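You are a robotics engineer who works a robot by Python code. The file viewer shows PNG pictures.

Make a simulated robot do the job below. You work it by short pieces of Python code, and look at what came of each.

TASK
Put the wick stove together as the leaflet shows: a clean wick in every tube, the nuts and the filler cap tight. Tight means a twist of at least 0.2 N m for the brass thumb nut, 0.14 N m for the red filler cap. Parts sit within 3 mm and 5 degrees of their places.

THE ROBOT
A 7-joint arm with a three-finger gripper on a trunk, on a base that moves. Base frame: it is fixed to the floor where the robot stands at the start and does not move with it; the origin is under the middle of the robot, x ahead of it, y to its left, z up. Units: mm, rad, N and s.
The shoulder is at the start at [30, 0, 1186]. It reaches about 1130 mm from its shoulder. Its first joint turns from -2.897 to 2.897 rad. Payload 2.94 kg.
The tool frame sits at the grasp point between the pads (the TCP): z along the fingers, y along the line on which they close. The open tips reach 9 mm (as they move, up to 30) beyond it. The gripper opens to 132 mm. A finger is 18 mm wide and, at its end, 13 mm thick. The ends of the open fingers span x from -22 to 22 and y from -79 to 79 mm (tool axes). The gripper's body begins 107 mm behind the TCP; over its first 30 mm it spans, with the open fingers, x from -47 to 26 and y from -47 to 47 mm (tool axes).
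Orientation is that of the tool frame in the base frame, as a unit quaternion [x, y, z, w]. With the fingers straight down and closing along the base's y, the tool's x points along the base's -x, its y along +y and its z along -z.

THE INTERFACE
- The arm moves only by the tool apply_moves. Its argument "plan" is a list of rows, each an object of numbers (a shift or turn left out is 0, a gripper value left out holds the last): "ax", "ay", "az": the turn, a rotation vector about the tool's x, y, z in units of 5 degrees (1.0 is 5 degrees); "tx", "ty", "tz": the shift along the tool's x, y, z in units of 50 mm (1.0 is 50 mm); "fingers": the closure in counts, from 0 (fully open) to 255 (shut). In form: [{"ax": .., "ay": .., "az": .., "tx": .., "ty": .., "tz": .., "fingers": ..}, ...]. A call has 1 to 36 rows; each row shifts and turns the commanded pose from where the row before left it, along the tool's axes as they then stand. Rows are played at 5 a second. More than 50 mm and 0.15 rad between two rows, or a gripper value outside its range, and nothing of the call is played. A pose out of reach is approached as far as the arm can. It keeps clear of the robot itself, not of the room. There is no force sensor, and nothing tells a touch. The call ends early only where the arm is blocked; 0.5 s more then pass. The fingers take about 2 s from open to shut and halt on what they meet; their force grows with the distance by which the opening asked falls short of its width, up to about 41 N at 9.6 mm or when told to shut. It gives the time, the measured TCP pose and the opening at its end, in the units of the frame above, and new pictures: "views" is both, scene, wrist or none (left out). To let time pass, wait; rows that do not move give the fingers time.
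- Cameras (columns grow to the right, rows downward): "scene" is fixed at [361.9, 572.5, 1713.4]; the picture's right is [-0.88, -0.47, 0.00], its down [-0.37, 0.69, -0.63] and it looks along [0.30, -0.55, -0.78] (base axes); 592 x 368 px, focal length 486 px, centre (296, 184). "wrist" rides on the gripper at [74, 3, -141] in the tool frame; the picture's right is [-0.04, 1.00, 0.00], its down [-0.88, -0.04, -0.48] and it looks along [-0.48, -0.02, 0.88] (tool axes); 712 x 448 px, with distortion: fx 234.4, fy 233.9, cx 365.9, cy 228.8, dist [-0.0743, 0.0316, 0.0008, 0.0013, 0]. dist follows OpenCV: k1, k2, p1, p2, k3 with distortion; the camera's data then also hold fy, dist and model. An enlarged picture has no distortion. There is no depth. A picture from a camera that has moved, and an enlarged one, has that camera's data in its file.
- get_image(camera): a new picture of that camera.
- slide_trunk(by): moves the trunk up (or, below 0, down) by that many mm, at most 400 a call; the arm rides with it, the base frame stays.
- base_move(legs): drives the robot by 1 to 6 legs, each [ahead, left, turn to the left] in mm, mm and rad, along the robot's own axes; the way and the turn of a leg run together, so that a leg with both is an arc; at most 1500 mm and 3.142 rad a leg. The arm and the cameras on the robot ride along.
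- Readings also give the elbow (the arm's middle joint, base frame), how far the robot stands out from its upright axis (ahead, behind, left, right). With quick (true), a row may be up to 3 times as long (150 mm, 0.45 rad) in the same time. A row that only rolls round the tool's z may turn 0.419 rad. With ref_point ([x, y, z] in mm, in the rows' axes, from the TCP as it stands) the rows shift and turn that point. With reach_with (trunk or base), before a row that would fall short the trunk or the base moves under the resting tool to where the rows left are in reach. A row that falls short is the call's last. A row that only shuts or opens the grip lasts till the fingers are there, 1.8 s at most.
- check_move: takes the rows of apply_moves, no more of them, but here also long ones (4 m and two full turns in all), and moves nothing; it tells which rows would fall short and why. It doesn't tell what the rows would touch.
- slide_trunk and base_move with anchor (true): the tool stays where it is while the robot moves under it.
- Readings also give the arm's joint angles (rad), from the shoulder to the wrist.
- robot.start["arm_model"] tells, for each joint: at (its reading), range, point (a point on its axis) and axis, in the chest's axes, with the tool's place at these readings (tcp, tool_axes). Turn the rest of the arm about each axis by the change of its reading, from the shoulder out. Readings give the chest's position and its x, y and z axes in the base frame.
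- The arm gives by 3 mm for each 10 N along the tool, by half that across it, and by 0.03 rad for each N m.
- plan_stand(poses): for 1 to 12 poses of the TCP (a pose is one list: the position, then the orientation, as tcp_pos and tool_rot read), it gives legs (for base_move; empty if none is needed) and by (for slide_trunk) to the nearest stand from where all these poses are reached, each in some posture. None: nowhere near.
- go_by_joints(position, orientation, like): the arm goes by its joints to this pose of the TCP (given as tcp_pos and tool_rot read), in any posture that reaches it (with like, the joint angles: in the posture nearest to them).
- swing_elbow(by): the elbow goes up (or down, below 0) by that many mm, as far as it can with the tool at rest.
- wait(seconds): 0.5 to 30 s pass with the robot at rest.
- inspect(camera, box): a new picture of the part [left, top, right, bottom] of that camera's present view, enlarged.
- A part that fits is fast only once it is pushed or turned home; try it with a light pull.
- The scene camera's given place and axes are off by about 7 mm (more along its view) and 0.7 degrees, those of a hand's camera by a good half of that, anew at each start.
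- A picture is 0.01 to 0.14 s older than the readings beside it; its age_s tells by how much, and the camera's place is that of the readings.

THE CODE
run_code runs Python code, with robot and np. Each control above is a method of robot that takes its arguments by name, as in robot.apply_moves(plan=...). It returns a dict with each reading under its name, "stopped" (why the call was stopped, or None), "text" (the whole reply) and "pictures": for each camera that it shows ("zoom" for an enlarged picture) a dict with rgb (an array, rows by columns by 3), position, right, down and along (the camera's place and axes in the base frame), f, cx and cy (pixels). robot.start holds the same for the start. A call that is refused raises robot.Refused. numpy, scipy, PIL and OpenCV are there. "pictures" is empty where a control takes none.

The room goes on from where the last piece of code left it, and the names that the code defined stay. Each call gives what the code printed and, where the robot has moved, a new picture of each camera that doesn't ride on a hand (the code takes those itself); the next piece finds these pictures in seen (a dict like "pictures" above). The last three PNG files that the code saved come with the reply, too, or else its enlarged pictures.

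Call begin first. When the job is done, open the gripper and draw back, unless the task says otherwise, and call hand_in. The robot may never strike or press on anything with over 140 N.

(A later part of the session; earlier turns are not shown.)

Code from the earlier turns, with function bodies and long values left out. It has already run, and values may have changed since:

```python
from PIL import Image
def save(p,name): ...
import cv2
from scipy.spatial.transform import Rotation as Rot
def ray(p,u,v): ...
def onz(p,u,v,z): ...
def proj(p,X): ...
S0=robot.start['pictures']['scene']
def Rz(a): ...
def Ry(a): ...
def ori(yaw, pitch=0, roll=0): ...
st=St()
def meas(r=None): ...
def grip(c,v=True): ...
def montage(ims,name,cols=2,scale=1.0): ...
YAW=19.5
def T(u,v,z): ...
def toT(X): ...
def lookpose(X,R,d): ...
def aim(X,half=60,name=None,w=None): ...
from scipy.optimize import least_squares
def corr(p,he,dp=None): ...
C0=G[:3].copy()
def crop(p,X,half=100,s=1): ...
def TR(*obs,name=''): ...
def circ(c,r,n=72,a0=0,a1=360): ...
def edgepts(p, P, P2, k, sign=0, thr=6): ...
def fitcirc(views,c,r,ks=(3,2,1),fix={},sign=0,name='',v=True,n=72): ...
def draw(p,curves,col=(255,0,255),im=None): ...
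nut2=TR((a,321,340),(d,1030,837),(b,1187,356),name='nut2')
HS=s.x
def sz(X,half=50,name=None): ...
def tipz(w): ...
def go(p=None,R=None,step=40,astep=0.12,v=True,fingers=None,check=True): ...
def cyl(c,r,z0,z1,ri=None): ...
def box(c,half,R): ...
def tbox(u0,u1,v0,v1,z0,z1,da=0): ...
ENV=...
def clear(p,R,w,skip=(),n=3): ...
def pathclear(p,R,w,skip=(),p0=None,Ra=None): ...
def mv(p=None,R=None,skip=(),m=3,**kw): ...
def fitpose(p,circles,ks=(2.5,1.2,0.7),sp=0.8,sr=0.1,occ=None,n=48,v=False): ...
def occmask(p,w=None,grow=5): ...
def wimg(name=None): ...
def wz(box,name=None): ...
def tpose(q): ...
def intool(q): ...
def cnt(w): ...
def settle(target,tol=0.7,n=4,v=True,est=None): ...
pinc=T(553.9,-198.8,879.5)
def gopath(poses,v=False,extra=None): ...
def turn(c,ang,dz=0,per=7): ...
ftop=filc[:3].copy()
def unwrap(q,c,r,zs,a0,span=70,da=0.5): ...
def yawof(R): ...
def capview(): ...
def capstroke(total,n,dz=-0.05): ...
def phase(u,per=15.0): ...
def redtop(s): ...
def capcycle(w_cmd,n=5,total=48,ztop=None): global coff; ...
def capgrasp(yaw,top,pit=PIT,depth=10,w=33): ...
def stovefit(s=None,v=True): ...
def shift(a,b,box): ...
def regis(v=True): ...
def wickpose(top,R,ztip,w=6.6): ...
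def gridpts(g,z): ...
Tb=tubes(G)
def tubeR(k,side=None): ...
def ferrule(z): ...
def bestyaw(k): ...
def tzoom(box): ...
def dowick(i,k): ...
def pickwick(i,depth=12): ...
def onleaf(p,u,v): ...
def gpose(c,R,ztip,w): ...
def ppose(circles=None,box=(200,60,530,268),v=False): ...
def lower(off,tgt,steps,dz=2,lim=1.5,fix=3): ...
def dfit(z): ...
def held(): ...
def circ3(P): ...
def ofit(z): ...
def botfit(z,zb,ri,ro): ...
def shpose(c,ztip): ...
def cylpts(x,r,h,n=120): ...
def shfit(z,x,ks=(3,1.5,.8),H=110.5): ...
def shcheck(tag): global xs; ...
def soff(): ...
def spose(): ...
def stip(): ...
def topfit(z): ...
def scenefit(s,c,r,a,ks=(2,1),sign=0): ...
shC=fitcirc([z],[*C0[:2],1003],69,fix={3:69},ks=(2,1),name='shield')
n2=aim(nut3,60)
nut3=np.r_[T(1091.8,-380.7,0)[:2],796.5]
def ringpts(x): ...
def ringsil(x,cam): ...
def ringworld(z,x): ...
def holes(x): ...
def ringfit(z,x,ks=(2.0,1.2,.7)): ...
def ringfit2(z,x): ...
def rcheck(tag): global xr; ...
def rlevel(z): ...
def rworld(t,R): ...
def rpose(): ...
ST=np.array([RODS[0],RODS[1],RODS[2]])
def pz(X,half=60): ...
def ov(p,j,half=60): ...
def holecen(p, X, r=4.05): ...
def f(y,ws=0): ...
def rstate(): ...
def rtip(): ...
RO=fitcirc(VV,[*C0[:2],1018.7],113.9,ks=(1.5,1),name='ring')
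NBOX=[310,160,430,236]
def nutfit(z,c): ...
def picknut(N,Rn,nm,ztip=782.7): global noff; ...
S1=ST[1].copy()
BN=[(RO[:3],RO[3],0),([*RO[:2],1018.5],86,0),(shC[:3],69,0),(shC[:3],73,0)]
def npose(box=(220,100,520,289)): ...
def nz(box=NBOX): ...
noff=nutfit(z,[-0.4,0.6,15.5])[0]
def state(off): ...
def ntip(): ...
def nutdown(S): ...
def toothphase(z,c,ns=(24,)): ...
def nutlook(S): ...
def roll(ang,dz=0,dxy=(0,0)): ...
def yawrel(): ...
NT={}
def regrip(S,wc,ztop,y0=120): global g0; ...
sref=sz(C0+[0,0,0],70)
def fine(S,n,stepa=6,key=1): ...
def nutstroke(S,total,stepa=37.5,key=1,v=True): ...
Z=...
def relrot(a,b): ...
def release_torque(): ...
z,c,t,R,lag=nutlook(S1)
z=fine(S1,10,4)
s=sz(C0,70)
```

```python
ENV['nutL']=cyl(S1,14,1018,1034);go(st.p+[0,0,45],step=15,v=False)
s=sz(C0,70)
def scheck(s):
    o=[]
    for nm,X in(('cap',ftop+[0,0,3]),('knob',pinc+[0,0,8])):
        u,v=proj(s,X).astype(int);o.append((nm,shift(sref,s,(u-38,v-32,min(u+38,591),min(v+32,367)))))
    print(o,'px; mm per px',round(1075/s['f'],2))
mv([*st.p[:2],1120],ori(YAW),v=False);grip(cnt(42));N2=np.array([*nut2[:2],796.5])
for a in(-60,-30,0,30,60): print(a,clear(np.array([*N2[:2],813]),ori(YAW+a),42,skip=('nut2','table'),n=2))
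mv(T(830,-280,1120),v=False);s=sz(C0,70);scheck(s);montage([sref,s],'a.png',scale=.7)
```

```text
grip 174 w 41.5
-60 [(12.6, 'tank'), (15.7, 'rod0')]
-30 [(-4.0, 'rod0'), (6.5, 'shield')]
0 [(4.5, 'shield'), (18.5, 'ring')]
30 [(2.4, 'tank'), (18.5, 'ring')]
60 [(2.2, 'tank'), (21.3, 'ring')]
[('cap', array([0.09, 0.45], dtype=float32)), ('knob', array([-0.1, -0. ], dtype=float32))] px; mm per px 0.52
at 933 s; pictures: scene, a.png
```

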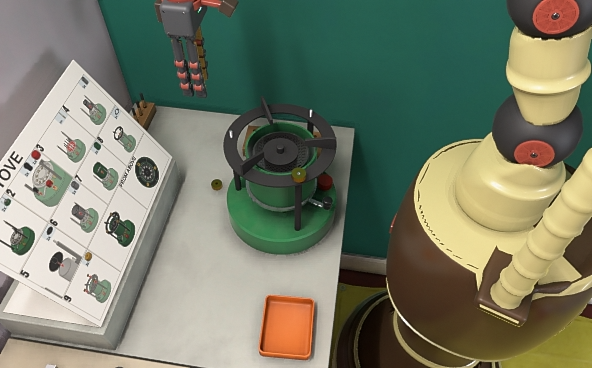

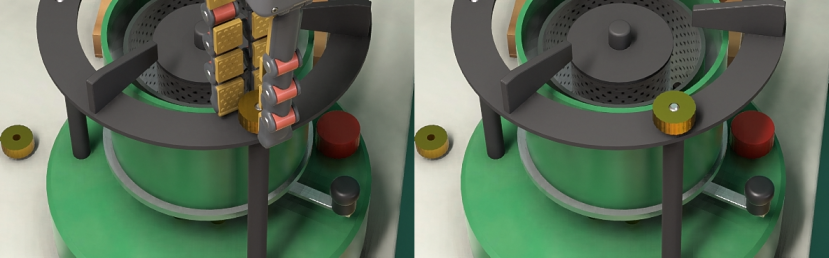

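```python
for a in(105,120,135,150): print(a,pathclear(np.array([*N2[:2],812]),ori(YAW+a),40,skip=('nut2','table'),p0=np.array([*N2[:2],1100]),Ra=ori(YAW+a)))
Rn=ori(YAW+135);mv([*N2[:2],1120],Rn,v=False);mv([*N2[:2],870],step=25)
def forearm():
    t,R=meas();w_=t-R[:,2]*268;e=np.array(st.last['elbow']);P=np.array([w_+(e-w_)*f for f in np.linspace(0,.7,30)]);return sorted([(round(float(f(P).min())-50,1),k) for k,f in ENV.items()])[:2]
print(forearm())
def picknut(N,Rn,nm,ztip=783.2):
    global noff
    z=aim(N,60);h=fitcirc([z],N,3.38,fix={2:796.5},ks=(2,1,.6),name='hole');N=h[:3]
    p=np.array([*N[:2],ztip])-Rn[:,2]*tipz(27)+Rn[:,0]*0.0;mv(p+[0,0,18],Rn,skip=(nm,),v=False);settle(p+[0,0,18],n=2,v=False);mv(st.p-[0,0,17],skip=(nm,),m=-1,step=8,v=False);settle(p,n=4,tol=.8)
    z0=wz(NBOX);grip(cnt(25));grip(255);st.last=robot.wait(seconds=0.5);z=wz(NBOX);t,R=tpose(z);c=R.T@(N-t);c[:2]=0;print(nutfit(z,c));noff=nutfit(z,c)[0]
    for dz in(5,15):
        go(st.p+[0,0,dz],step=5,v=False);z=wz(NBOX);print(nutfit(z,noff),st.last['gripper_width'])
    noff=nutfit(z,noff)[0];ENV.pop(nm,None)
    montage([z0,draw(intool(z),[circ(noff,3.42),circ(noff,13.6),circ(noff+[0,0,11],13.6)])],'a.png',scale=.7)
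picknut(N2,Rn,'nut2');print(forearm())
```

```text
105 (0.9, 'tank')
120 (2.9, 'tank')
135 (5.2, 'ring')
150 (6.9, 'ring')
 t 939.5 p [873.9   9.2 872.3] err [ 1.37 -4.96  2.3 ] rot err [-0.34  0.08 -0.52] w 41.5 q [-0.15  0.5   0.57  1.45 -0.01  0.62 -2.53]
[(82.9, 'stud0'), (85.8, 'ring')]
hole [ 829.16 -278.31  796.5 ] r 3.4 med 0.01 102
settled 3 err [-0.47 -1.05 -0.53]
grip 207 w 25.7
grip 255 w 25.7
(array([ 0.19,  0.75, 16.18]), np.float64(3.4), np.float64(13.61))
(array([ 0.19,  0.75, 16.18]), np.float64(3.4), np.float64(13.61)) 25.7
(array([ 0.16,  0.75, 16.18]), np.float64(3.39), np.float64(13.6)) 25.7
[(53.3, 'ring'), (53.5, 'stud0')]
at 948 s; pictures: scene, a.png
```

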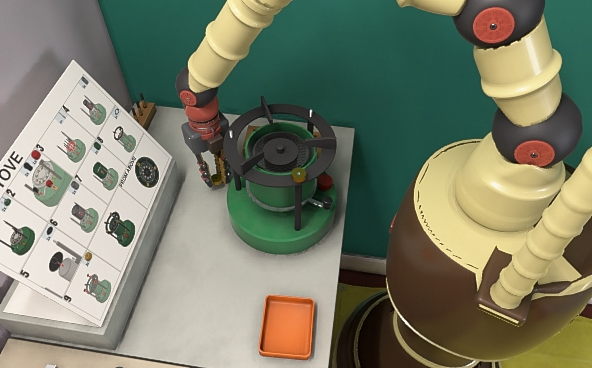

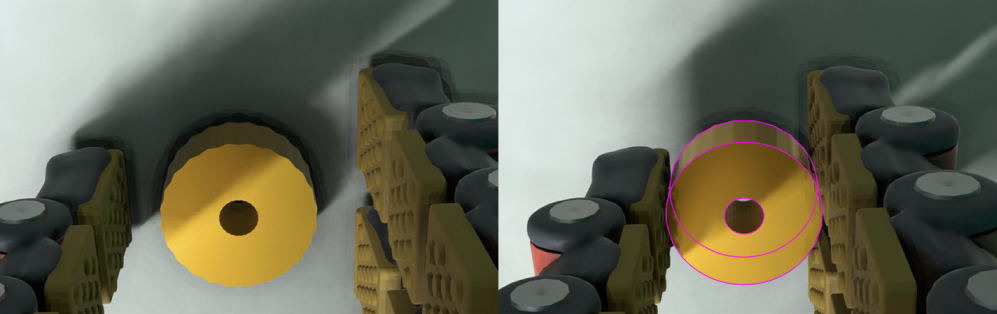

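```python
def resync():
    w=wimg();t,R=tpose(w);R=Rot.from_matrix([R,meas()[1]]).mean().as_matrix();print('resync',t-st.p,np.degrees(Rot.from_matrix(R@st.R.T).as_rotvec()));st.p=t;st.R=R
resync();mv(st.p+T(20,-8,20),Rn,v=False);mv([*st.p[:2],1110],step=25,v=False)
S2=ST[2].copy();mv([*S2[:2],1110],ori(YAW+120),step=25,v=False);mv([*S2[:2],1033.5+16+30],step=10)
t,R=npose();z=nz();noff=nutfit(z,noff)[0];print(noff,st.dx)
k,g0=nutdown(S2);z=nz();print(nutfit(z,noff));Image.fromarray(crop(intool(z),noff,130)).save('a.png')
```

```text
resync [-0.23 -3.92  3.52] [-0.37  0.22 -0.41]
 t 955.2 p [ 682.4 -100.6 1077.6] err [ 0.76 -2.43 -1.9 ] rot err [ 0.28 -0.23  0.  ] w 25.7 q [ 0.05 -0.19  0.54  1.99  0.01  0.81 -2.49]
[ 0.17  0.75 16.18] [-0.29  0.24  0.82  0.09  0.02  0.02]
settled 2 err [-0.01  0.12 -0.06]
0 [ 0.64 -0.05 17.16] give [0.64 0.1  0.04]
1 [ 0.12  0.25 15.05] give [ 0.34  0.29 -0.27]
2 [ 0.04  0.32 13.86] give [0.26 0.47 0.34]
3 [ 0.09  0.22 12.36] give [0.31 0.55 0.64]
4 [0.05 0.46 9.77] give [ 0.18  0.75 -0.15]
5 [0.1  0.31 8.58] give [0.29 0.65 0.46]
6 [0.33 0.05 6.73] give [0.62 0.46 0.41]
7 [ 0.12 -0.02  5.23] give [0.41 0.34 0.71]
8 [-0.37  0.28  3.26] give [-0.13  0.45  0.54]
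9 [-0.35  0.11  2.07] give [-0.07  0.28  1.15]
10 [-0.45  0.01  1.87] give [-0.14  0.16  2.75]
(array([-0.02,  0.73, 16.18]), np.float64(3.21), np.float64(13.63))
at 963 s; pictures: scene, a.png
```

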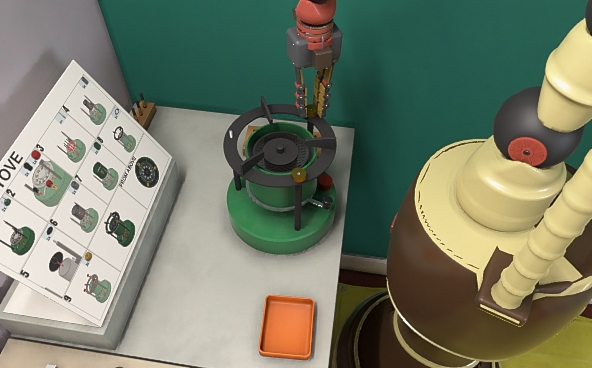

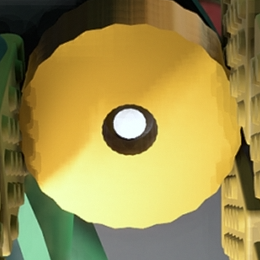

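```python
go(st.p+[0,0,1.4],v=False);Z,slip=nutstroke(S2,262.5,key=2)
for c_ in range(4):
    if slip: break
    print('w',regrip(S2,20.5,S2[2]+1.6-c_*0.75));Z,slip=nutstroke(S2,262.5,key=2)
print(NT);montage(Z,'a.png',cols=8,scale=.8)
```

```text
120: lag 0.12 ph -5.1 top 1.9 | 82: lag 0.08 ph -1.8? top 2.1 | 45: lag 0.19 ph -4.4 top 1.2 | 7: lag 0.10 ph -5.0 top 1.7 | -30: lag 0.00 ph -5.0 top 1.2 | -67: lag 0.12 ph -4.0 top 1.6 | -105: lag 0.23 ph -5.2 top 1.4 | -142: lag 0.09 ph -5.1 top 1.5
w 25.6
120: lag -0.02 ph 2.3 top 1.1 | 82: lag 0.18 ph 2.1 top 0.9 | 45: lag 0.12 ph 6.0 top 0.7
{1: 1211.5, 2: 337.5}
at 987 s; pictures: scene, a.png
```

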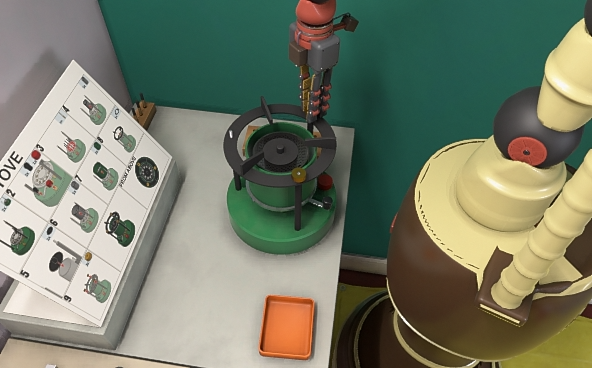

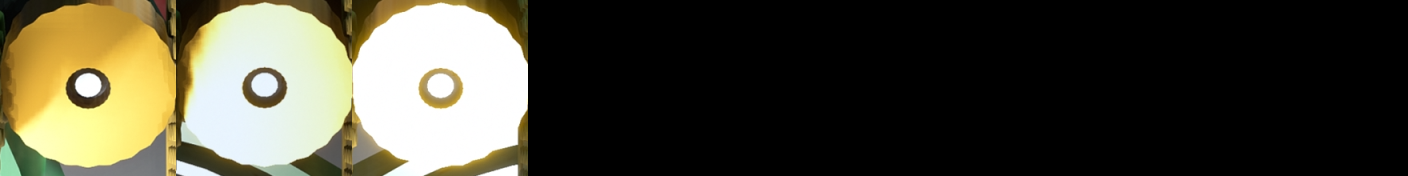

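```python
def nutstroke(S,total,stepa=37.5,key=1):
    Z=[];P=[];slip=False;log=[]
    for i in range(int(round(total/stepa))+1):
        if i: roll(-stepa,-0.1);NT[key]=NT.get(key,0)+stepa
        z,c,t,R,lag=nutlook(S);ph=toothphase(z,c)[0];Z.append(crop(intool(z),c,110));top=toT(t+R@c-S)
        log.append('%d: lag %.2f ph %.1f%s top %.1f'%(yawrel(),lag,ph[0],'' if ph[1]>0.09 else '?',top[2]));P.append((ph[0],lag))
        d=[abs((P[j][0]-P[j-1][0]+7.5)%15-7.5) for j in range(1,len(P))]
        if len(d)>1 and min(d[-2:])>2.5 and P[-1][1]>min(p_[1] for p_ in P)+0.3: slip=True;break
    print(' | '.join(log));return Z,slip
Z,slip=nutstroke(S2,187.5,key=2)
for c_ in range(3):
    if slip: break
    print('w',regrip(S2,20.5,S2[2]+0.6-c_*0.7));Z,slip=nutstroke(S2,262.5,key=2)
print(NT,slip);montage(Z,'a.png',cols=8,scale=.8)
```

```text
45: lag 0.12 ph 7.3? top 0.7 | 7: lag -0.04 ph 1.7 top 0.7 | -30: lag -0.11 ph 1.5 top 0.4 | -67: lag 0.17 ph 1.1 top 0.7 | -105: lag 0.08 ph 1.7 top 0.3 | -142: lag 0.07 ph 1.8 top 0.1
w 25.6
120: lag -0.13 ph -5.1 top -0.2 | 82: lag -0.16 ph 6.5? top -0.0 | 45: lag -0.34 ph -7.3 top -0.6 | 7: lag -0.43 ph -5.2 top -0.4 | -30: lag -0.13 ph -5.1 top -0.4 | -67: lag -0.53 ph -4.3 top -0.4 | -105: lag -0.12 ph -5.8 top -0.7 | -142: lag -0.19 ph -6.2 top -0.8
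w 25.6
120: lag -0.25 ph 1.4 top -0.7 | 82: lag -0.45 ph 2.5 top -0.9 | 45: lag -0.44 ph 3.4 top -1.0 | 7: lag -0.48 ph 1.1 top -1.1 | -30: lag -0.56 ph 0.7 top -1.5 | -67: lag -0.45 ph 1.2 top -1.3 | -105: lag -0.62 ph 0.9 top -1.3 | -142: lag -0.37 ph 0.8 top -1.3
w 25.5
120: lag -0.52 ph -6.6 top -2.5 | 82: lag -0.56 ph -7.1 top -2.5 | 45: lag -0.20 ph 0.3? top -2.6 | 7: lag -0.44 ph 6.1 top -2.7 | -30: lag -0.69 ph 1.7 top -4.1 | -67: lag -0.55 ph -6.9? top -3.4 | -105: lag -0.31 ph 2.2 top -3.5
{1: 1211.5, 2: 1275.0} True
at 1050 s; pictures: scene, a.png
```

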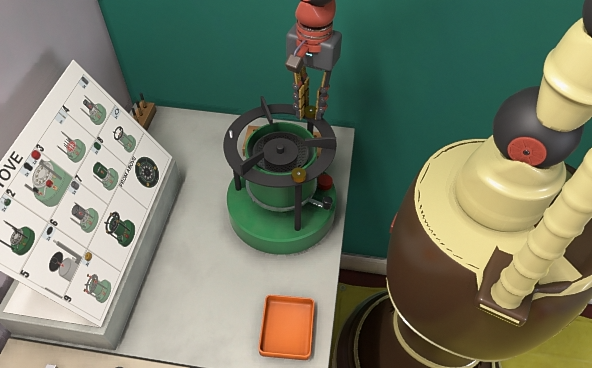

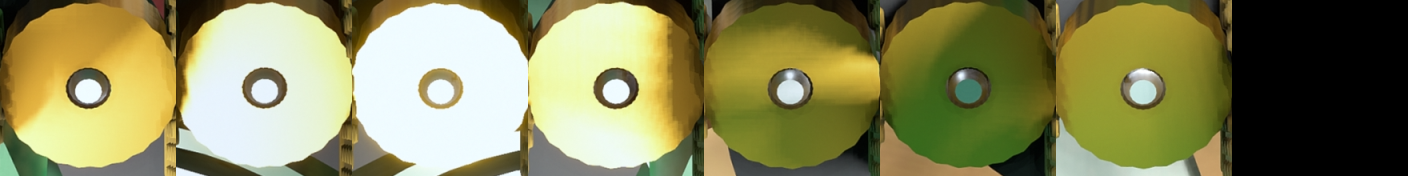

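```python
t,R=npose();print(toT(t-S2),t-st.p,st.dx,meas()[0]-t);z=nz();im=draw(st.q,[circ(c,r) for c,r,_ in BN]);s1=sz(S2,48)
release_torque();t,R=npose();print(toT(t-S2),(yawof(R)-yawof(st.R)));s=sz(C0,70);scheck(s);montage([im,z,s1,s],'a.png',scale=.8)
```

```text
[-0.61 -0.23 12.7 ] [-1.34 -3.53  1.47] [-0.63 -0.16 -0.65 -0.02  0.08  0.01] [ 0.65 -0.51  0.2 ]
spring back [ 0.55  0.51  2.15  0.01 -0.43 -0.27] -> N m 0.16
[ 0.91 -0.36 14.48] -0.401132304056091
[('cap', array([-0.11,  0.16], dtype=float32)), ('knob', array([-0.27, -0.23], dtype=float32))] px; mm per px 0.52
at 1051 s; pictures: scene, a.png
```

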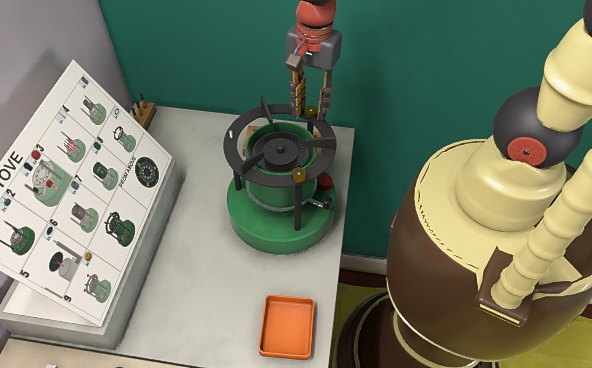

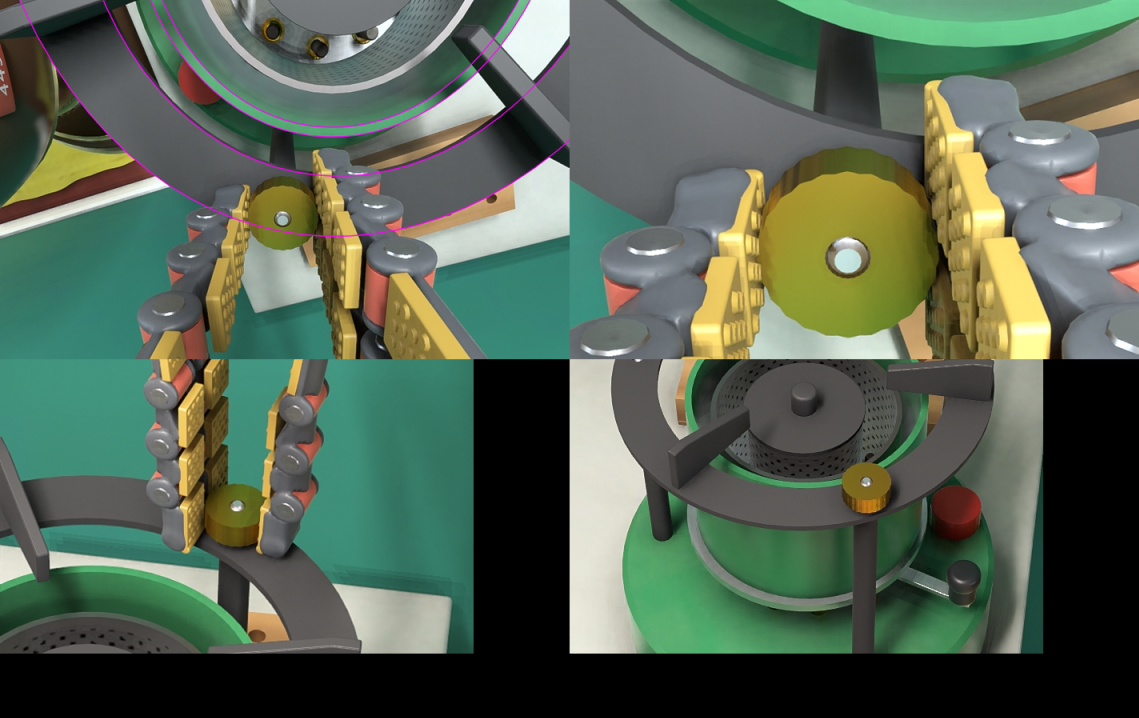

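```python
resync();go(st.p,ori(yawof(st.R)),v=False)
print('w',regrip(S2,0,S2[2]-0.6,y0=10));z,c,t,R,lag=nutlook(S2);print(lag,toothphase(z,c));z=fine(S2,10,4,key=2);release_torque()
s=sz(C0,70);scheck(s);Image.fromarray(crop(intool(z),noff,110)).save('a.png')
```

```text
resync [ 0.34 -1.83  3.01] [ 0.43 -0.33 -0.38]
w 25.9
-0.484256754255199 [(-3.0, 0.086)]
6 lag 0.26 phase (-3.9, 0.131) top [ 0.44 -0.1  -1.43]
2 lag 0.51 phase (-3.7, 0.136) top [ 0.03  0.06 -1.17]
-2 lag 0.29 phase (-3.6, 0.122) top [ 0.27 -0.03 -1.34]
-6 lag 0.41 phase (-3.5, 0.133) top [ 0.37 -0.18 -1.3 ]
-10 lag 0.52 phase (-3.7, 0.128) top [ 0.37 -0.15 -1.27]
-14 lag 0.27 phase (-3.5, 0.127) top [ 0.07 -0.   -1.3 ]
-18 lag 0.32 phase (-3.7, 0.13) top [ 0.06 -0.09 -1.  ]
-22 lag 0.31 phase (-3.9, 0.13) top [ 0.04 -0.15 -1.09]
-26 lag 0.69 phase (-4.1, 0.128) top [ 0.31 -0.27 -1.06]
-30 lag 0.67 phase (-3.8, 0.128) top [-0.23 -0.09 -1.16]
spring back [-0.19  1.19  0.24 -0.14 -0.08 -1.29] -> N m 0.75
[('cap', array([-0.11,  0.14], dtype=float32)), ('knob', array([-0.28, -0.2 ], dtype=float32))] px; mm per px 0.52
at 1064 s; pictures: scene, a.png
```

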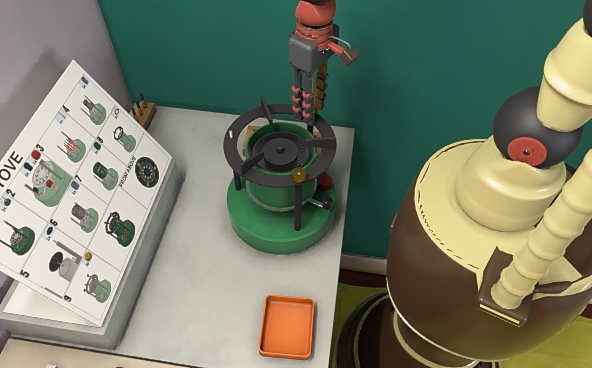

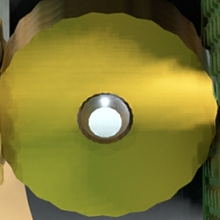

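```python
ENV['nutR']=cyl(S2,14,1018,1034);go(st.p+[0,0,45],step=15,v=False);mv([*st.p[:2],1120],ori(YAW),v=False);grip(cnt(36))
Sc=corr(S0,HS);bx=np.array(st.last['robot x, y, heading'][:2])
for u,v in[(388,255),(396,200),(400,300),(420,160)]:
    o,d=ray(Sc,u,v);s_=((bx-o[:2])@d[:2])/(d[:2]@d[:2]);P=o+d*s_;print('trunk radius',np.linalg.norm(P[:2]-bx).round(),'z',P[2].round())
for u,v,z_ in[(953,664,811),(961,737,811),(790,712,811),(887,708,811),(877,857,862)]: print(toT(onz(n2,u-712,v-449,z_)))
ENV['oldwicks']=tbox(1080,1104,-505,-432,811,863);ENV['oldblock']=tbox(1068,1116,-526,-415.5,780,811.5)
ENV['leafback']=box(T(1005,-70,994)+Rz(YAW+1.65)@Ry(29.5)@np.array([150,0,0]),np.array([158,220,160]),Rz(YAW+1.65)@Ry(29.5))
def npose3(yaw,pit):
    R=ori(YAW+yaw,pit);zt=783+22.5*np.sin(np.radians(pit));return np.array([*nut3[:2],zt])-R[:,2]*tipz(27)-R[:,0]*np.tan(np.radians(pit))*(796.5-zt)/2,R
for pit in(6,9,12,15):
    print(pit,[(y,clear(*npose3(y,pit),36,skip=('nut3','table'),n=1)[0]) for y in(-30,-15,0,30,45,60,75)])
Image.fromarray(np.zeros((8,8,3),np.uint8)).save('a.png')
```

```text
grip 185 w 36.8
trunk radius 192.0 z 705.0
trunk radius 209.0 z 925.0
trunk radius 127.0 z 483.0
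trunk radius 187.0 z 1051.0
[1065.76 -414.05  811.  ]
[1105.18 -414.73  811.  ]
[1088.32 -465.55  811.  ]
[1087.73 -435.88  811.  ]
[1081.31 -434.46  862.  ]
6 [(-30, (-0.7, 'oldblock')), (-15, (-2.0, 'oldblock')), (0, (-2.3, 'oldblock')), (30, (-2.4, 'oldblock')), (45, (-1.2, 'oldblock')), (60, (-1.9, 'backwall')), (75, (-3.5, 'backwall'))]
9 [(-30, (-0.1, 'oldblock')), (-15, (-1.7, 'oldblock')), (0, (-1.8, 'oldblock')), (30, (-2.9, 'oldblock')), (45, (-1.8, 'oldblock')), (60, (1.7, 'backwall')), (75, (-1.7, 'backwall'))]
12 [(-30, (0.8, 'oldblock')), (-15, (-0.8, 'oldblock')), (0, (-1.4, 'oldblock')), (30, (-3.3, 'oldblock')), (45, (-1.4, 'oldblock')), (60, (3.0, 'oldblock')), (75, (0.2, 'backwall'))]
15 [(-30, (1.6, 'oldblock')), (-15, (0.1, 'oldblock')), (0, (-1.2, 'oldblock')), (30, (-3.5, 'oldblock')), (45, (-1.3, 'oldblock')), (60, (1.9, 'oldblock')), (75, (2.1, 'backwall'))]
at 1067 s; pictures: scene, a.png
```

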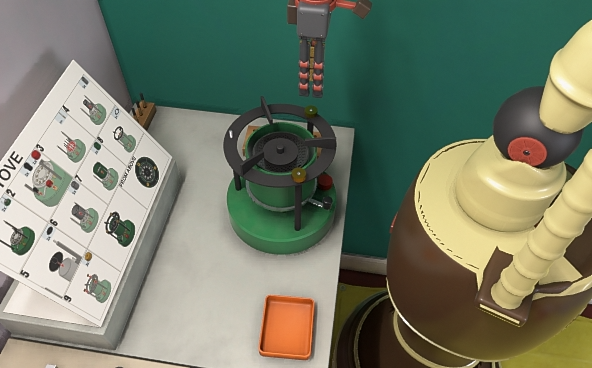

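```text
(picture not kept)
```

```python
d=T(50,-15,0);r=robot.base_move(legs=[[float(d[0]),float(d[1]),0.0]]);st.last=r;print(r['stopped'],r['robot x, y, heading'],toT([*r['robot x, y, heading'][:2],0]));resync()
grip(cnt(80));mv(T(850,-400,1110),ori(YAW,10),v=False);mv(T(1000,-390,930),ori(YAW,10));print(forearm());na=aim(nut3,75)
mv(T(1040,-400,915),ori(YAW+50,12));print(forearm());nb=aim(nut3,85)
h=fitcirc([na,nb],nut3,3.38,ks=(2,1,.6),name='hole');montage([na,nb],'a.png')
```

```text
None [303.7, -79.0, -0.003] [ 259.91 -175.85    0.  ]
resync [49.21  1.4   0.02] [-0.16  0.1  -0.25]
grip 100 w 80.5
 t 1073.2 p [1074.6  -33.4  931.3] err [1.77 0.42 1.3 ] rot err [0.01 0.11 0.03] w 80.5 q [-0.04  0.65  0.43  1.18  0.08  0.71 -0.35]
[(96.6, 'wall'), (123.0, 'leaf')]
 t 1075.4 p [1115.4  -28.9  913.8] err [ 1.53  1.   -1.2 ] rot err [-0.28  0.08 -0.05] w 80.5 q [ 0.    0.86  0.35  0.94  0.24  0.93 -1.35]
[(45.8, 'wall'), (80.3, 'backwall')]
hole [1092.09 -380.88  795.56] r 3.37 med 0.03 83
at 1075 s; pictures: scene, a.png
```

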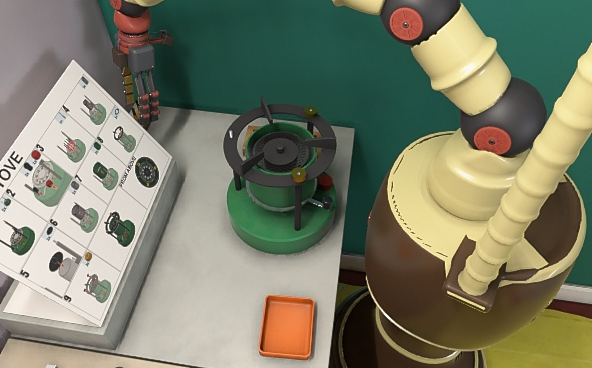

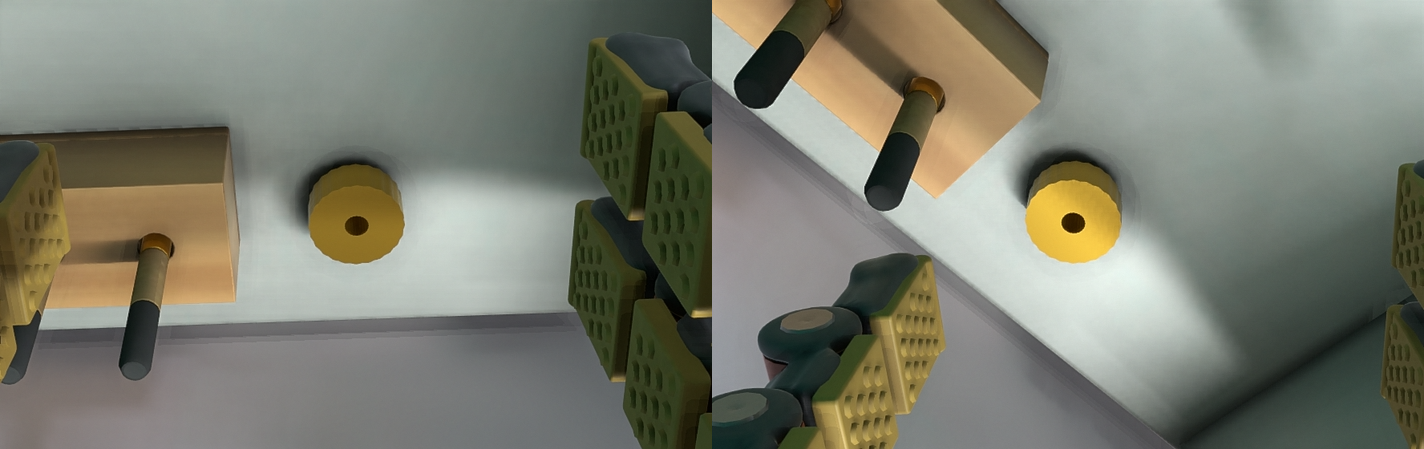

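```python
c1=TR((na,224,183),(nb,1040,99),name='blk front');c2=TR((na,235,303),(nb,936,197),name='blk back');TR((na,134,371),(nb,882,196),name='old wick')
for p_,u,v in[(na,300,322),(na,560,313),(nb,0,97),(nb,1175-712,447)]: print(toT(onz(p_,u,v,780.5)))
nut3=np.array([*h[:2],796.3])
ENV['oldblock']=tbox(1066,1107,-526,-414.5,780,811.5);ENV['backwall']=tbox(1139,1400,-700,900,0,2500)
def npose3(yaw,pit,z0=783.5):
    R=ori(YAW+yaw,pit);zt=z0+22.5*np.sin(np.radians(pit));return np.array([*nut3[:2],zt])-R[:,2]*tipz(27)-R[:,0]*np.tan(np.radians(pit))*(796.5-zt)/2,R
res_=[]
for pit in(5,7,9,11,13):
    for y in range(-50,86,5):
        p,R=npose3(y,pit);c=clear(p,R,35,skip=('nut3','table'),n=2);res_.append((c[0][0],pit,y,c))
for r_ in sorted(res_,reverse=True)[:8]: print(r_)
Image.fromarray(np.zeros((8,8,3),np.uint8)).save('a.png')
```

```text
blk front [1065.98 -416.17  809.82] [0.94, 0.94]
blk back [1104.96 -416.45  811.59] [1.07, 1.07]
old wick [1085.1  -436.24  860.55] [0.93, 0.93]
[1140.24 -399.27  780.5 ]
[1140.07 -315.33  780.5 ]
[1142.45 -470.88  780.5 ]
[1137.82 -284.1   780.5 ]
(7.1, 13, 60, [(7.1, 'oldblock'), (8.3, 'backwall')])
(6.1, 13, 65, [(6.1, 'backwall'), (9.2, 'oldblock')])
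(5.8, 11, 60, [(5.8, 'backwall'), (7.7, 'oldblock')])
(5.2, 9, 55, [(5.2, 'backwall'), (5.5, 'oldblock')])
(5.0, 11, 55, [(5.0, 'oldblock'), (8.0, 'backwall')])
(4.4, 13, 55, [(4.4, 'oldblock'), (7.4, 'oldwicks')])
(4.2, 13, 70, [(4.2, 'backwall'), (10.8, 'oldblock')])
(4.0, 11, 65, [(4.0, 'backwall'), (9.9, 'oldblock')])
at 1075 s; pictures: a.png
```

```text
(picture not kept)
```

```python
grip(cnt(36));p,R3=npose3(60,11,782.7)
mv(p+[0,0,85],R3,v=False);settle(p+[0,0,85],n=2);mv(st.p-[0,0,55],step=15,skip=('nut3',),v=False);settle(p+[0,0,30],n=3)
z=aim(nut3,60);h=fitcirc([z],nut3,3.38,fix={2:796.3},ks=(2,1,.6),name='hole');nut3=(nut3+h[:3])/2;p,R3=npose3(60,11,782.7)
mv(st.p-[0,0,15],step=8,skip=('nut3',),v=False);settle(p+[0,0,15],n=3);mv(st.p-[0,0,14],step=7,skip=('nut3','table'),m=2,v=False);settle(p,n=4,tol=.8);print(forearm())
z0=wz([290,150,450,251]);save(z0,'a.png')
```

```text
grip 185 w 36.5
settled 1 err [-0.24 -0.88  0.21]
settled 0 err [ 0.14 -0.45  0.22]
hole [1091.64 -381.5   796.3 ] r 3.37 med 0.01 102
settled 2 err [-0.83  0.39  0.88]
settled 3 err [ 1.38 -0.48  1.02]
[(23.9, 'backwall'), (57.6, 'wall')]
at 1083 s; pictures: scene, a.png
```

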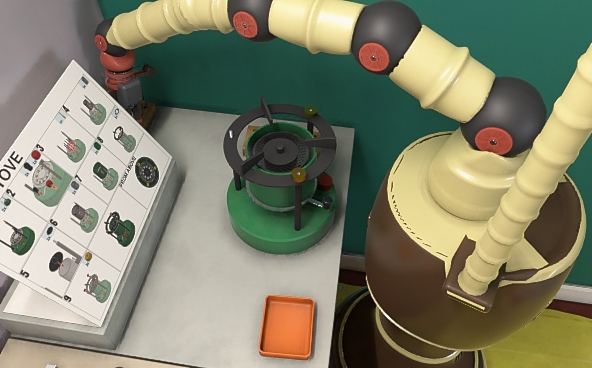

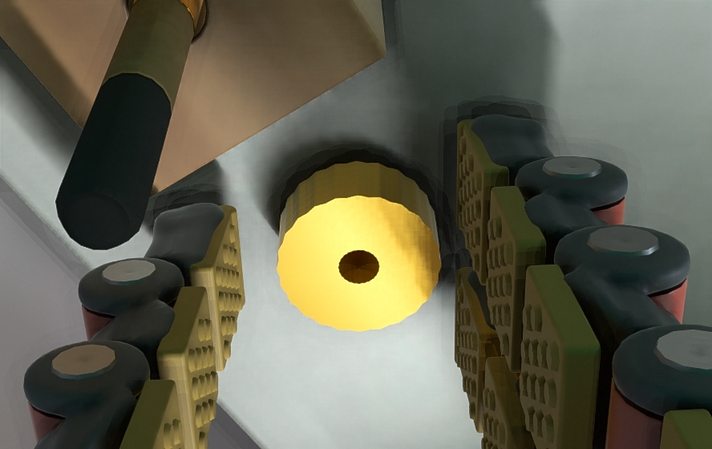

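```python
go(st.p-[0,0,1.0],v=False);grip(cnt(25));grip(255);st.last=robot.wait(seconds=0.5)
def nut3fit(z,x):
    q=intool(z);x=np.array(x,float);x0=x.copy()
    def pts(y):
        Rr=Rot.from_rotvec(np.radians([y[3],y[4],0])).as_matrix();return [(circ([0,0,h_],r)@Rr.T+y[:3],circ([0,0,h_],r+1)@Rr.T+y[:3]) for r,h_ in((3.38,0),(13.6,0),(13.6,11))]
    ang=np.arange(72)*5;sel=[ang>=0,(abs(ang-180)<55)|(abs(ang-180)>130),abs(ang-180)>135]
    for k in(1.5,.8,.5):
        D=[edgepts(q,A,B,k*q['f']/170) for A,B in pts(x)]
        x=least_squares(lambda y:np.concatenate([((proj(q,A)-e)*nr).sum(1)[ok&s_] for (A,B),(e,nr,ok),s_ in zip(pts(y),D,sel)]+[(y-x0)*[.1,.1,1,.5,.3]]),x,loss='cauchy',f_scale=1).x
    return x,[A for A,B in pts(x)]
z=wz(NBOX);t,R=tpose(z);axt=R.T@[0,0,-1];x3=np.r_[R.T@(nut3-t),np.degrees(-axt[1]),np.degrees(axt[0])];print(x3);x3,P=nut3fit(z,x3);print(x3);im=draw(intool(z),P)
del ENV['nut3']
for dz in(4,10,20):
    go(st.p+[0,0,dz],step=5,v=False);z=wz(NBOX);x3,P=nut3fit(z,x3);print(x3,st.last['gripper_width'])
montage([im,draw(intool(z),P)],'a.png',scale=.8)
```

```text
grip 207 w 26.0
grip 255 w 25.3
[-0.95  0.85 19.95  0.19 10.65]
[ 0.13  0.56 19.49 -0.07 10.74]
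[ 0.15  0.55 19.43 -0.14 10.73] 25.3
[ 0.15  0.56 19.43  0.05 10.71] 25.3
[ 0.09  0.55 19.57 -0.14 10.66] 25.3
at 1089 s; pictures: scene, a.png
```

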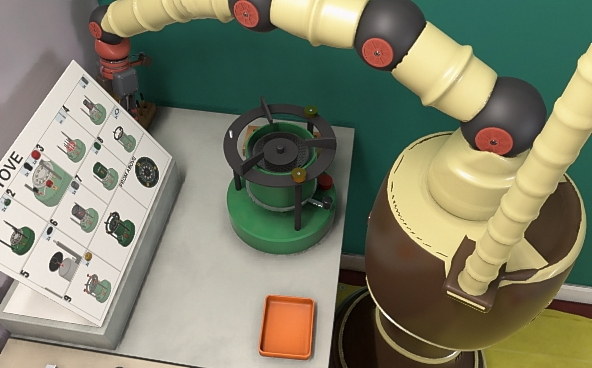

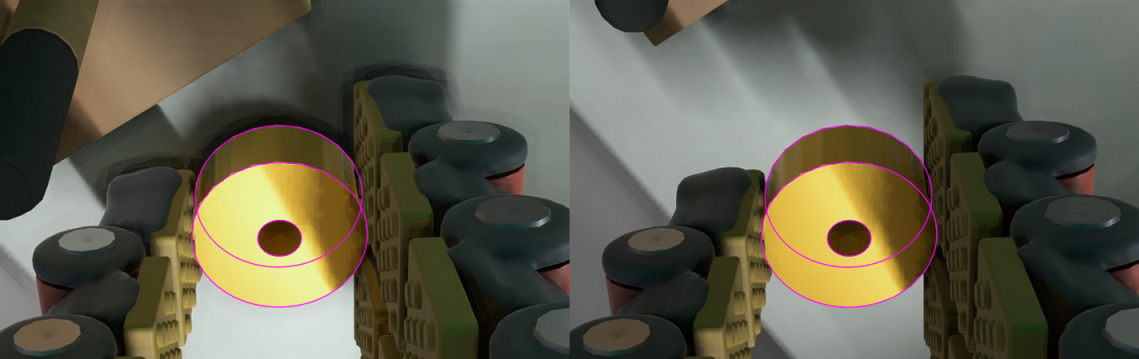

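```python
mv(st.p+T(-10,5,60),step=12,v=False);mv(T(950,-390,960),step=20,v=False);mv(T(880,-360,1110),step=20,v=False)
S3=ST[0].copy();R3=ori(YAW+60,10.7);mv([*S3[:2],1110],R3,step=20,v=False);resync();z=wz(NBOX);x3,P=nut3fit(z,x3);print(x3);noff=x3[:3].copy()
mv(S3+[0,0,32]-R3@noff,R3,step=10);t,R=npose();print(st.dx,'nut axis',R@Rot.from_rotvec(np.radians([x3[3],x3[4],0])).as_matrix()[:,2])
s=sz(S3,48);c=t+R@noff;s['rgb']=draw(s,[circ(c,3.4),circ(S3,1.8)]);i1=crop(s,c-[0,0,15],75,3)
k,g0=nutdown(S3);z=nz();print(nut3fit(z,x3)[0]);montage([i1,z],'a.png',scale=.75)
```

```text
resync [ 3.07  1.25 -0.29] [-0.03  0.11 -0.16]
[ 0.1   0.56 19.54  0.03 10.44]
 t 1097.6 p [ 793.1   28.4 1084.3] err [-0.93 -1.56 -0.42] rot err [-0.01  0.1  -0.09] w 25.3 q [-0.13 -0.09  0.56  1.82  0.25  0.81 -1.42]
[ 0.31  0.39  0.55  0.07 -0.03 -0.03] nut axis [-0.    0.01 -1.  ]
settled 1 err [-0.02 -0.24  0.  ]
0 [ 0.16 -0.25 17.14] give [ 0.25 -0.06 -0.05]
1 [-0.53  0.01 15.31] give [-0.37 -0.15 -0.08]
2 [-0.34  0.24 13.6 ] give [-0.52  0.09  0.02]
3 [-0.21  0.51 11.62] give [-0.69  0.41 -0.17]
4 [ 0.25 -0.25  9.65] give [ 0.02 -0.14 -0.33]
5 [0.42 0.62 8.08] give [-0.13  0.77 -0.1 ]
6 [ 0.78 -0.14  5.67] give [ 0.5   0.1  -0.72]
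7 [ 0.17 -0.1   4.35] give [-0.13 -0.02 -0.23]
8 [0.31 0.05 3.1 ] give [-0.05  0.14  0.3 ]
9 [0.21 0.09 2.71] give [-0.17  0.18  1.73]
10 [0.22 0.08 2.53] give [-0.15  0.15  3.34]
[ 0.11  0.56 19.67  0.09 10.37]
at 1104 s; pictures: scene, a.png
```

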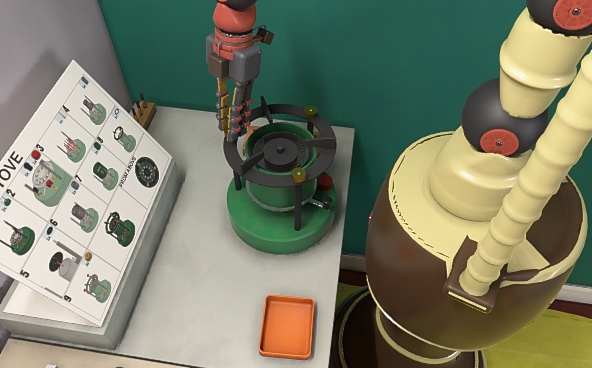

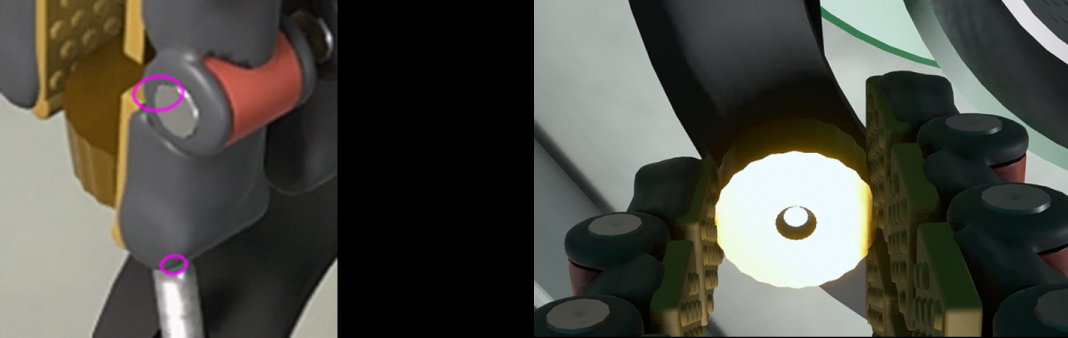

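```python
go(st.p+[0,0,1.8],v=False);t,R=npose();cc=st.p+R@noff;turn(cc,-60,-0.15);NT[3]=60
t,R=npose();z=nz();print(nut3fit(z,x3)[0],toT(t+R@noff-S3))
grip(cnt(40));go(st.p+[0,0,25],step=10,v=False);resync();mv([*S3[:2],1033.5+2+15.5+22],ori(YAW),v=False);resync();go([*S3[:2],1033.5+2+15.5+3],ori(YAW),step=8,v=False)
noff=np.array([0,0.65,15.5])
def nutstroke(S,total,stepa=37.5,key=1):
    Z=[];P=[];slip=False;log=[]
    for i in range(int(round(total/stepa))+1):
        if i: roll(-stepa,-0.1);NT[key]=NT.get(key,0)+stepa
        z,c,t,R,lag=nutlook(S);ph=toothphase(z,c)[0];Z.append(crop(intool(z),c,110));top=toT(t+R@c-S)
        log.append('%d: lag %.2f ph %.1f%s top %.1f'%(yawrel(),lag,ph[0],'' if ph[1]>0.09 else '?',top[2]));P.append((ph[0],lag))
        d=[abs((P[j][0]-P[j-1][0]+7.5)%15-7.5) for j in range(1,len(P))]
        if len(d)>1 and min(d[-2:])>3: slip=True;break
    print(' | '.join(log));return Z,slip
for c_ in range(3):
    print('w',regrip(S3,20.5,S3[2]+2.2-c_*0.75));Z,slip=nutstroke(S3,262.5,key=3)
    if slip: break
print(NT,slip);montage(Z,'a.png',cols=8,scale=.8)
```

```text
[ 0.25  0.54 19.27 -0.18 10.78] [ 0.62 -0.39  2.34]
grip 178 w 39.5
resync [-1.19 -0.94 -0.37] [-0.04 -0.31 -0.08]
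resync [-0.15  0.29  0.26] [-0.15  0.18  0.05]
w 25.7
120: lag 0.11 ph 0.8 top 2.4 | 82: lag 0.01 ph 0.9 top 2.0 | 45: lag -0.12 ph 2.1 top 2.1 | 7: lag -0.13 ph 0.7 top 2.3 | -30: lag 0.35 ph 0.2 top 2.2 | -67: lag 0.20 ph 3.8? top 1.6 | -105: lag 0.02 ph -0.0 top 1.5
{1: 1211.5, 2: 1315.0, 3: 285.0} True
at 1126 s; pictures: scene, a.png
```

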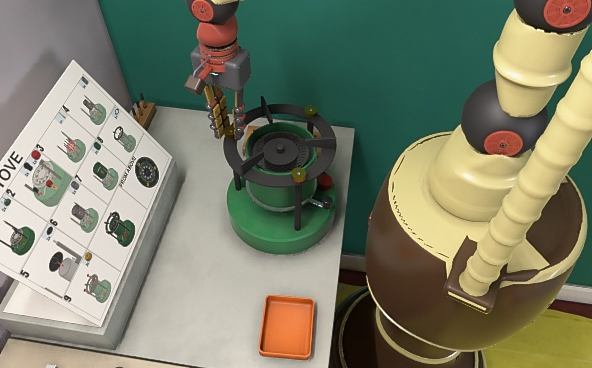

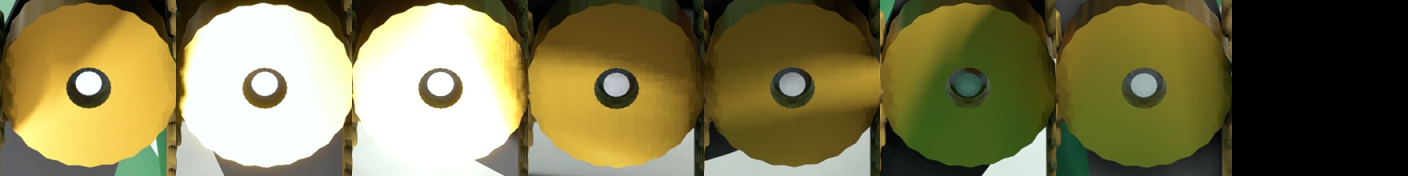

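```python
def nutstroke(S,total,stepa=37.5,key=1):
    Z=[];P=[];slip=False;log=[]
    for i in range(int(round(total/stepa))+1):
        if i: roll(-stepa,-0.1);NT[key]=NT.get(key,0)+stepa
        z,c,t,R,lag=nutlook(S);ph=toothphase(z,c)[0];Z.append(crop(intool(z),c,110));top=toT(t+R@c-S)
        log.append('%d: lag %.2f ph %.1f%s top %.1f'%(yawrel(),lag,ph[0],'' if ph[1]>0.09 else '?',top[2]));P.append(ph)
        d=[abs((P[j][0]-P[j-1][0]+7.5)%15-7.5) for j in range(1,len(P))]
        if len(d)>1 and min(d[-2:])>3 and min(p_[1] for p_ in P[-3:])>0.09: slip=True;break
    print(' | '.join(log));return Z,slip
for c_ in range(3):
    print('w',regrip(S3,20.5,S3[2]+1.6-c_*0.75));Z,slip=nutstroke(S3,262.5,key=3)
    if slip: break
print(NT,slip);montage(Z,'a.png',cols=8,scale=.8)
```

```text
w 26.0
120: lag 0.09 ph 0.1 top 1.2 | 82: lag 0.34 ph -0.2 top 1.0 | 45: lag 0.06 ph -0.4 top 1.4 | 7: lag 0.14 ph -1.0 top 1.1 | -30: lag 0.07 ph -1.8 top 1.3 | -67: lag 0.25 ph -6.5? top 0.9 | -105: lag 0.11 ph -3.5 top 0.6 | -142: lag 0.04 ph -3.9 top 0.7
w 25.7
120: lag 0.10 ph 3.7 top -0.1 | 82: lag 0.16 ph 3.9 top -0.3 | 45: lag 0.21 ph 4.0 top 0.1 | 7: lag -0.13 ph 3.4 top 0.3 | -30: lag 0.04 ph 3.0 top 0.3 | -67: lag -0.01 ph 2.9 top -0.1 | -105: lag 0.17 ph 2.7 top 0.8 | -142: lag -0.08 ph 1.7 top -0.0
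w 25.9
120: lag -0.04 ph -4.5 top 0.5 | 82: lag -0.34 ph -5.4 top 0.6 | 45: lag -0.02 ph -5.5 top 0.6 | 7: lag -0.09 ph -5.9 top 0.6 | -30: lag -0.16 ph -6.0 top 0.1 | -67: lag -0.27 ph 5.7? top 0.1 | -105: lag 0.01 ph -6.1 top -0.3 | -142: lag 0.08 ph -5.9 top -0.1
{1: 1211.5, 2: 1315.0, 3: 1072.5} False
at 1183 s; pictures: scene, a.png
```

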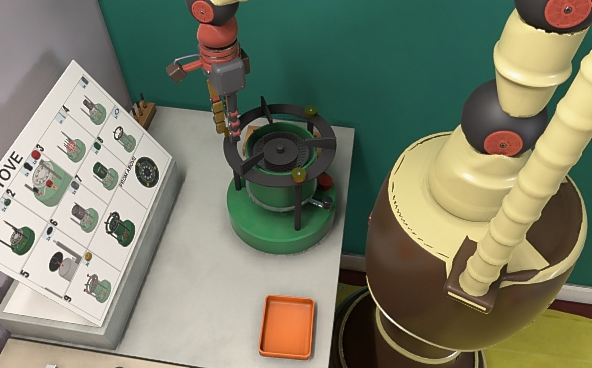

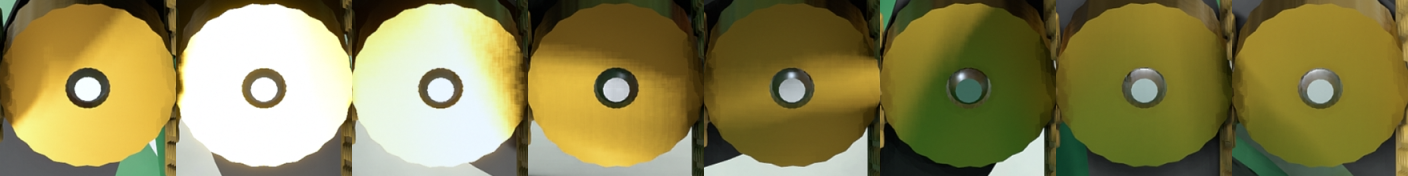

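```python
print('w',regrip(S3,0,S3[2]-0.6,y0=40));z,c,t,R,lag0=nutlook(S3);print(lag0,toothphase(z,c));Lg=[]
for i in range(26):
    roll(-6);NT[3]+=6;z,c,t,R,lag=nutlook(S3);Lg.append(lag-lag0);print(round(yawrel()),round(lag-lag0,2),toothphase(z,c)[0],end=' | ')
    if len(Lg)>1 and min(Lg[-2:])>0.72: break
print();release_torque();s=sz(C0,70);scheck(s);Image.fromarray(crop(intool(z),noff,110)).save('a.png')
```

```text
w 26.0
-0.19411130651189978 [(-4.0, 0.118)]
34 0.13 (-5.3, 0.131) | 28 -0.05 (-6.0, 0.121) | 22 0.35 (-5.7, 0.126) | 16 0.21 (-6.0, 0.134) | 10 0.19 (-6.2, 0.132) | 4 0.27 (-5.8, 0.128) | -2 0.26 (-6.8, 0.149) | -8 0.47 (-7.5, 0.136) | -14 0.19 (7.1, 0.132) | -20 0.51 (6.7, 0.135) | -26 0.39 (5.8, 0.112) | -32 0.29 (0.9, 0.1) | -38 0.39 (-4.6, 0.13) | -44 0.41 (6.5, 0.192) | -50 0.6 (0.8, 0.097) | -56 0.42 (1.8, 0.117) | -62 0.31 (-2.7, 0.21) | -68 0.67 (0.1, 0.152) | -74 0.64 (-4.2, 0.135) | -80 0.73 (-2.1, 0.185) | -86 0.88 (-2.6, 0.089) | 
spring back [-0.11 -1.01  1.95  0.   -0.17 -0.83] -> N m 0.48
[('cap', array([-0.04, -0.01], dtype=float32)), ('knob', array([-0.39, -0.23], dtype=float32))] px; mm per px 0.52
at 1204 s; pictures: scene, a.png
```

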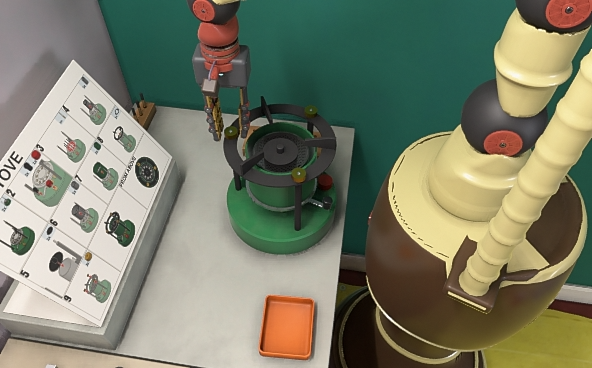

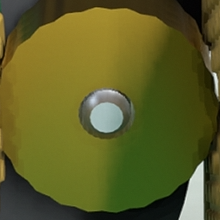

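```python
print('w',regrip(S3,0,S3[2]-1.0,y0=15));z,c,t,R,lag0=nutlook(S3);print(lag0,toothphase(z,c));Lg=[]
for i in range(8):
    roll(-2.5);z,c,t,R,lag=nutlook(S3);Lg.append(lag-lag0);print(round(yawrel()),round(lag-lag0,2),toothphase(z,c)[0],end=' | ')
    if len(Lg)>1 and min(Lg[-2:])>0.75: break
print();release_torque();s=sz(C0,70);scheck(s);Image.fromarray(crop(intool(z),noff,110)).save('a.png')
```

```text
w 25.8
-0.5847519263014647 [(7.0, 0.131)]
12 0.53 (5.1, 0.128) | 10 0.91 (3.5, 0.122) | 8 0.91 (0.8, 0.117) | 
spring back [-0.89  0.74 -0.17  0.12  0.16 -0.75] -> N m 0.44
[('cap', array([-0.05,  0.26], dtype=float32)), ('knob', array([-0.4 , -0.22], dtype=float32))] px; mm per px 0.52
at 1212 s; pictures: scene, a.png
```

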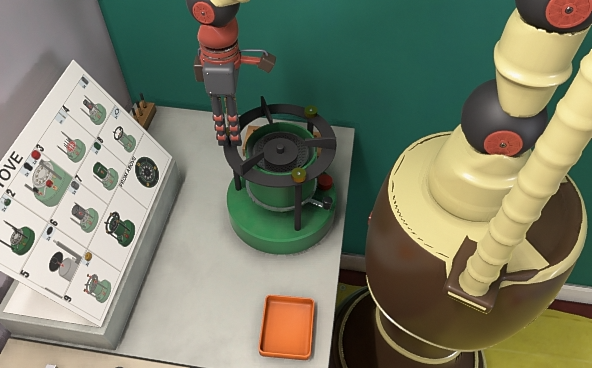

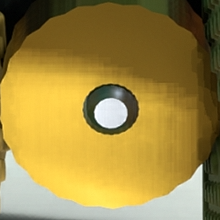

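```python
ENV['nutB']=cyl(S3,14,1018,1034);go(st.p+[0,0,50],step=15,v=False);resync();mv([*st.p[:2],1140],ori(YAW),v=False);grip(0)
R=ori(YAW,-27);mv(lookpose([*C0[:2],1000],R,300),R,v=False);z=aim([*C0[:2],1000],165)
z,_=fitpose(z,[(RO[:3],RO[3],0),([*C0[:2],846.97],121.19,0)],occ=occmask(z),sp=.5)
print('centre',toT(C0));fitcirc([z],shC[:3],69,fix={3:69},ks=(1.5,1),name='shield');fitcirc([z],[*C0[:2],989],58.1,fix={3:58.1},ks=(1.5,1),name='outer');fitcirc([z],[*C0[:2],991],37.35,fix={2:991},ks=(1.5,1),name='disc')
i1=z['rgb'];W_=[]
for yaw,dv in[(0,(-45,0,0)),(0,(45,0,0)),(0,(0,-45,0)),(0,(0,45,0))]:
    mv(lookpose([*C0[:2],1000],R,300)+T(*dv),R,v=False);q=aim([*C0[:2],940],75);W_.append(draw(q,[circ([*x_[:2],921],2.7) for x_ in Tb]))
montage(W_,'b.png',scale=.6)
mv(T(560,-120,1150),ori(YAW),v=False);s=sz(C0+[0,0,30],85);montage([i1,s],'a.png')
```

```text
resync [-0.25  0.19  3.48] [ 0.05  0.04 -0.14]
grip 0 w 132.0
centre [ 659.77 -233.47  895.41]
shield [ 658.49 -234.26 1002.45] r 69.0 med 0.03 86
outer [ 659.13 -233.87  989.44] r 58.1 med 0.01 90
disc [ 660.14 -232.8   991.  ] r 37.07 med 0.03 94
at 1222 s; pictures: scene, b.png, a.png
```

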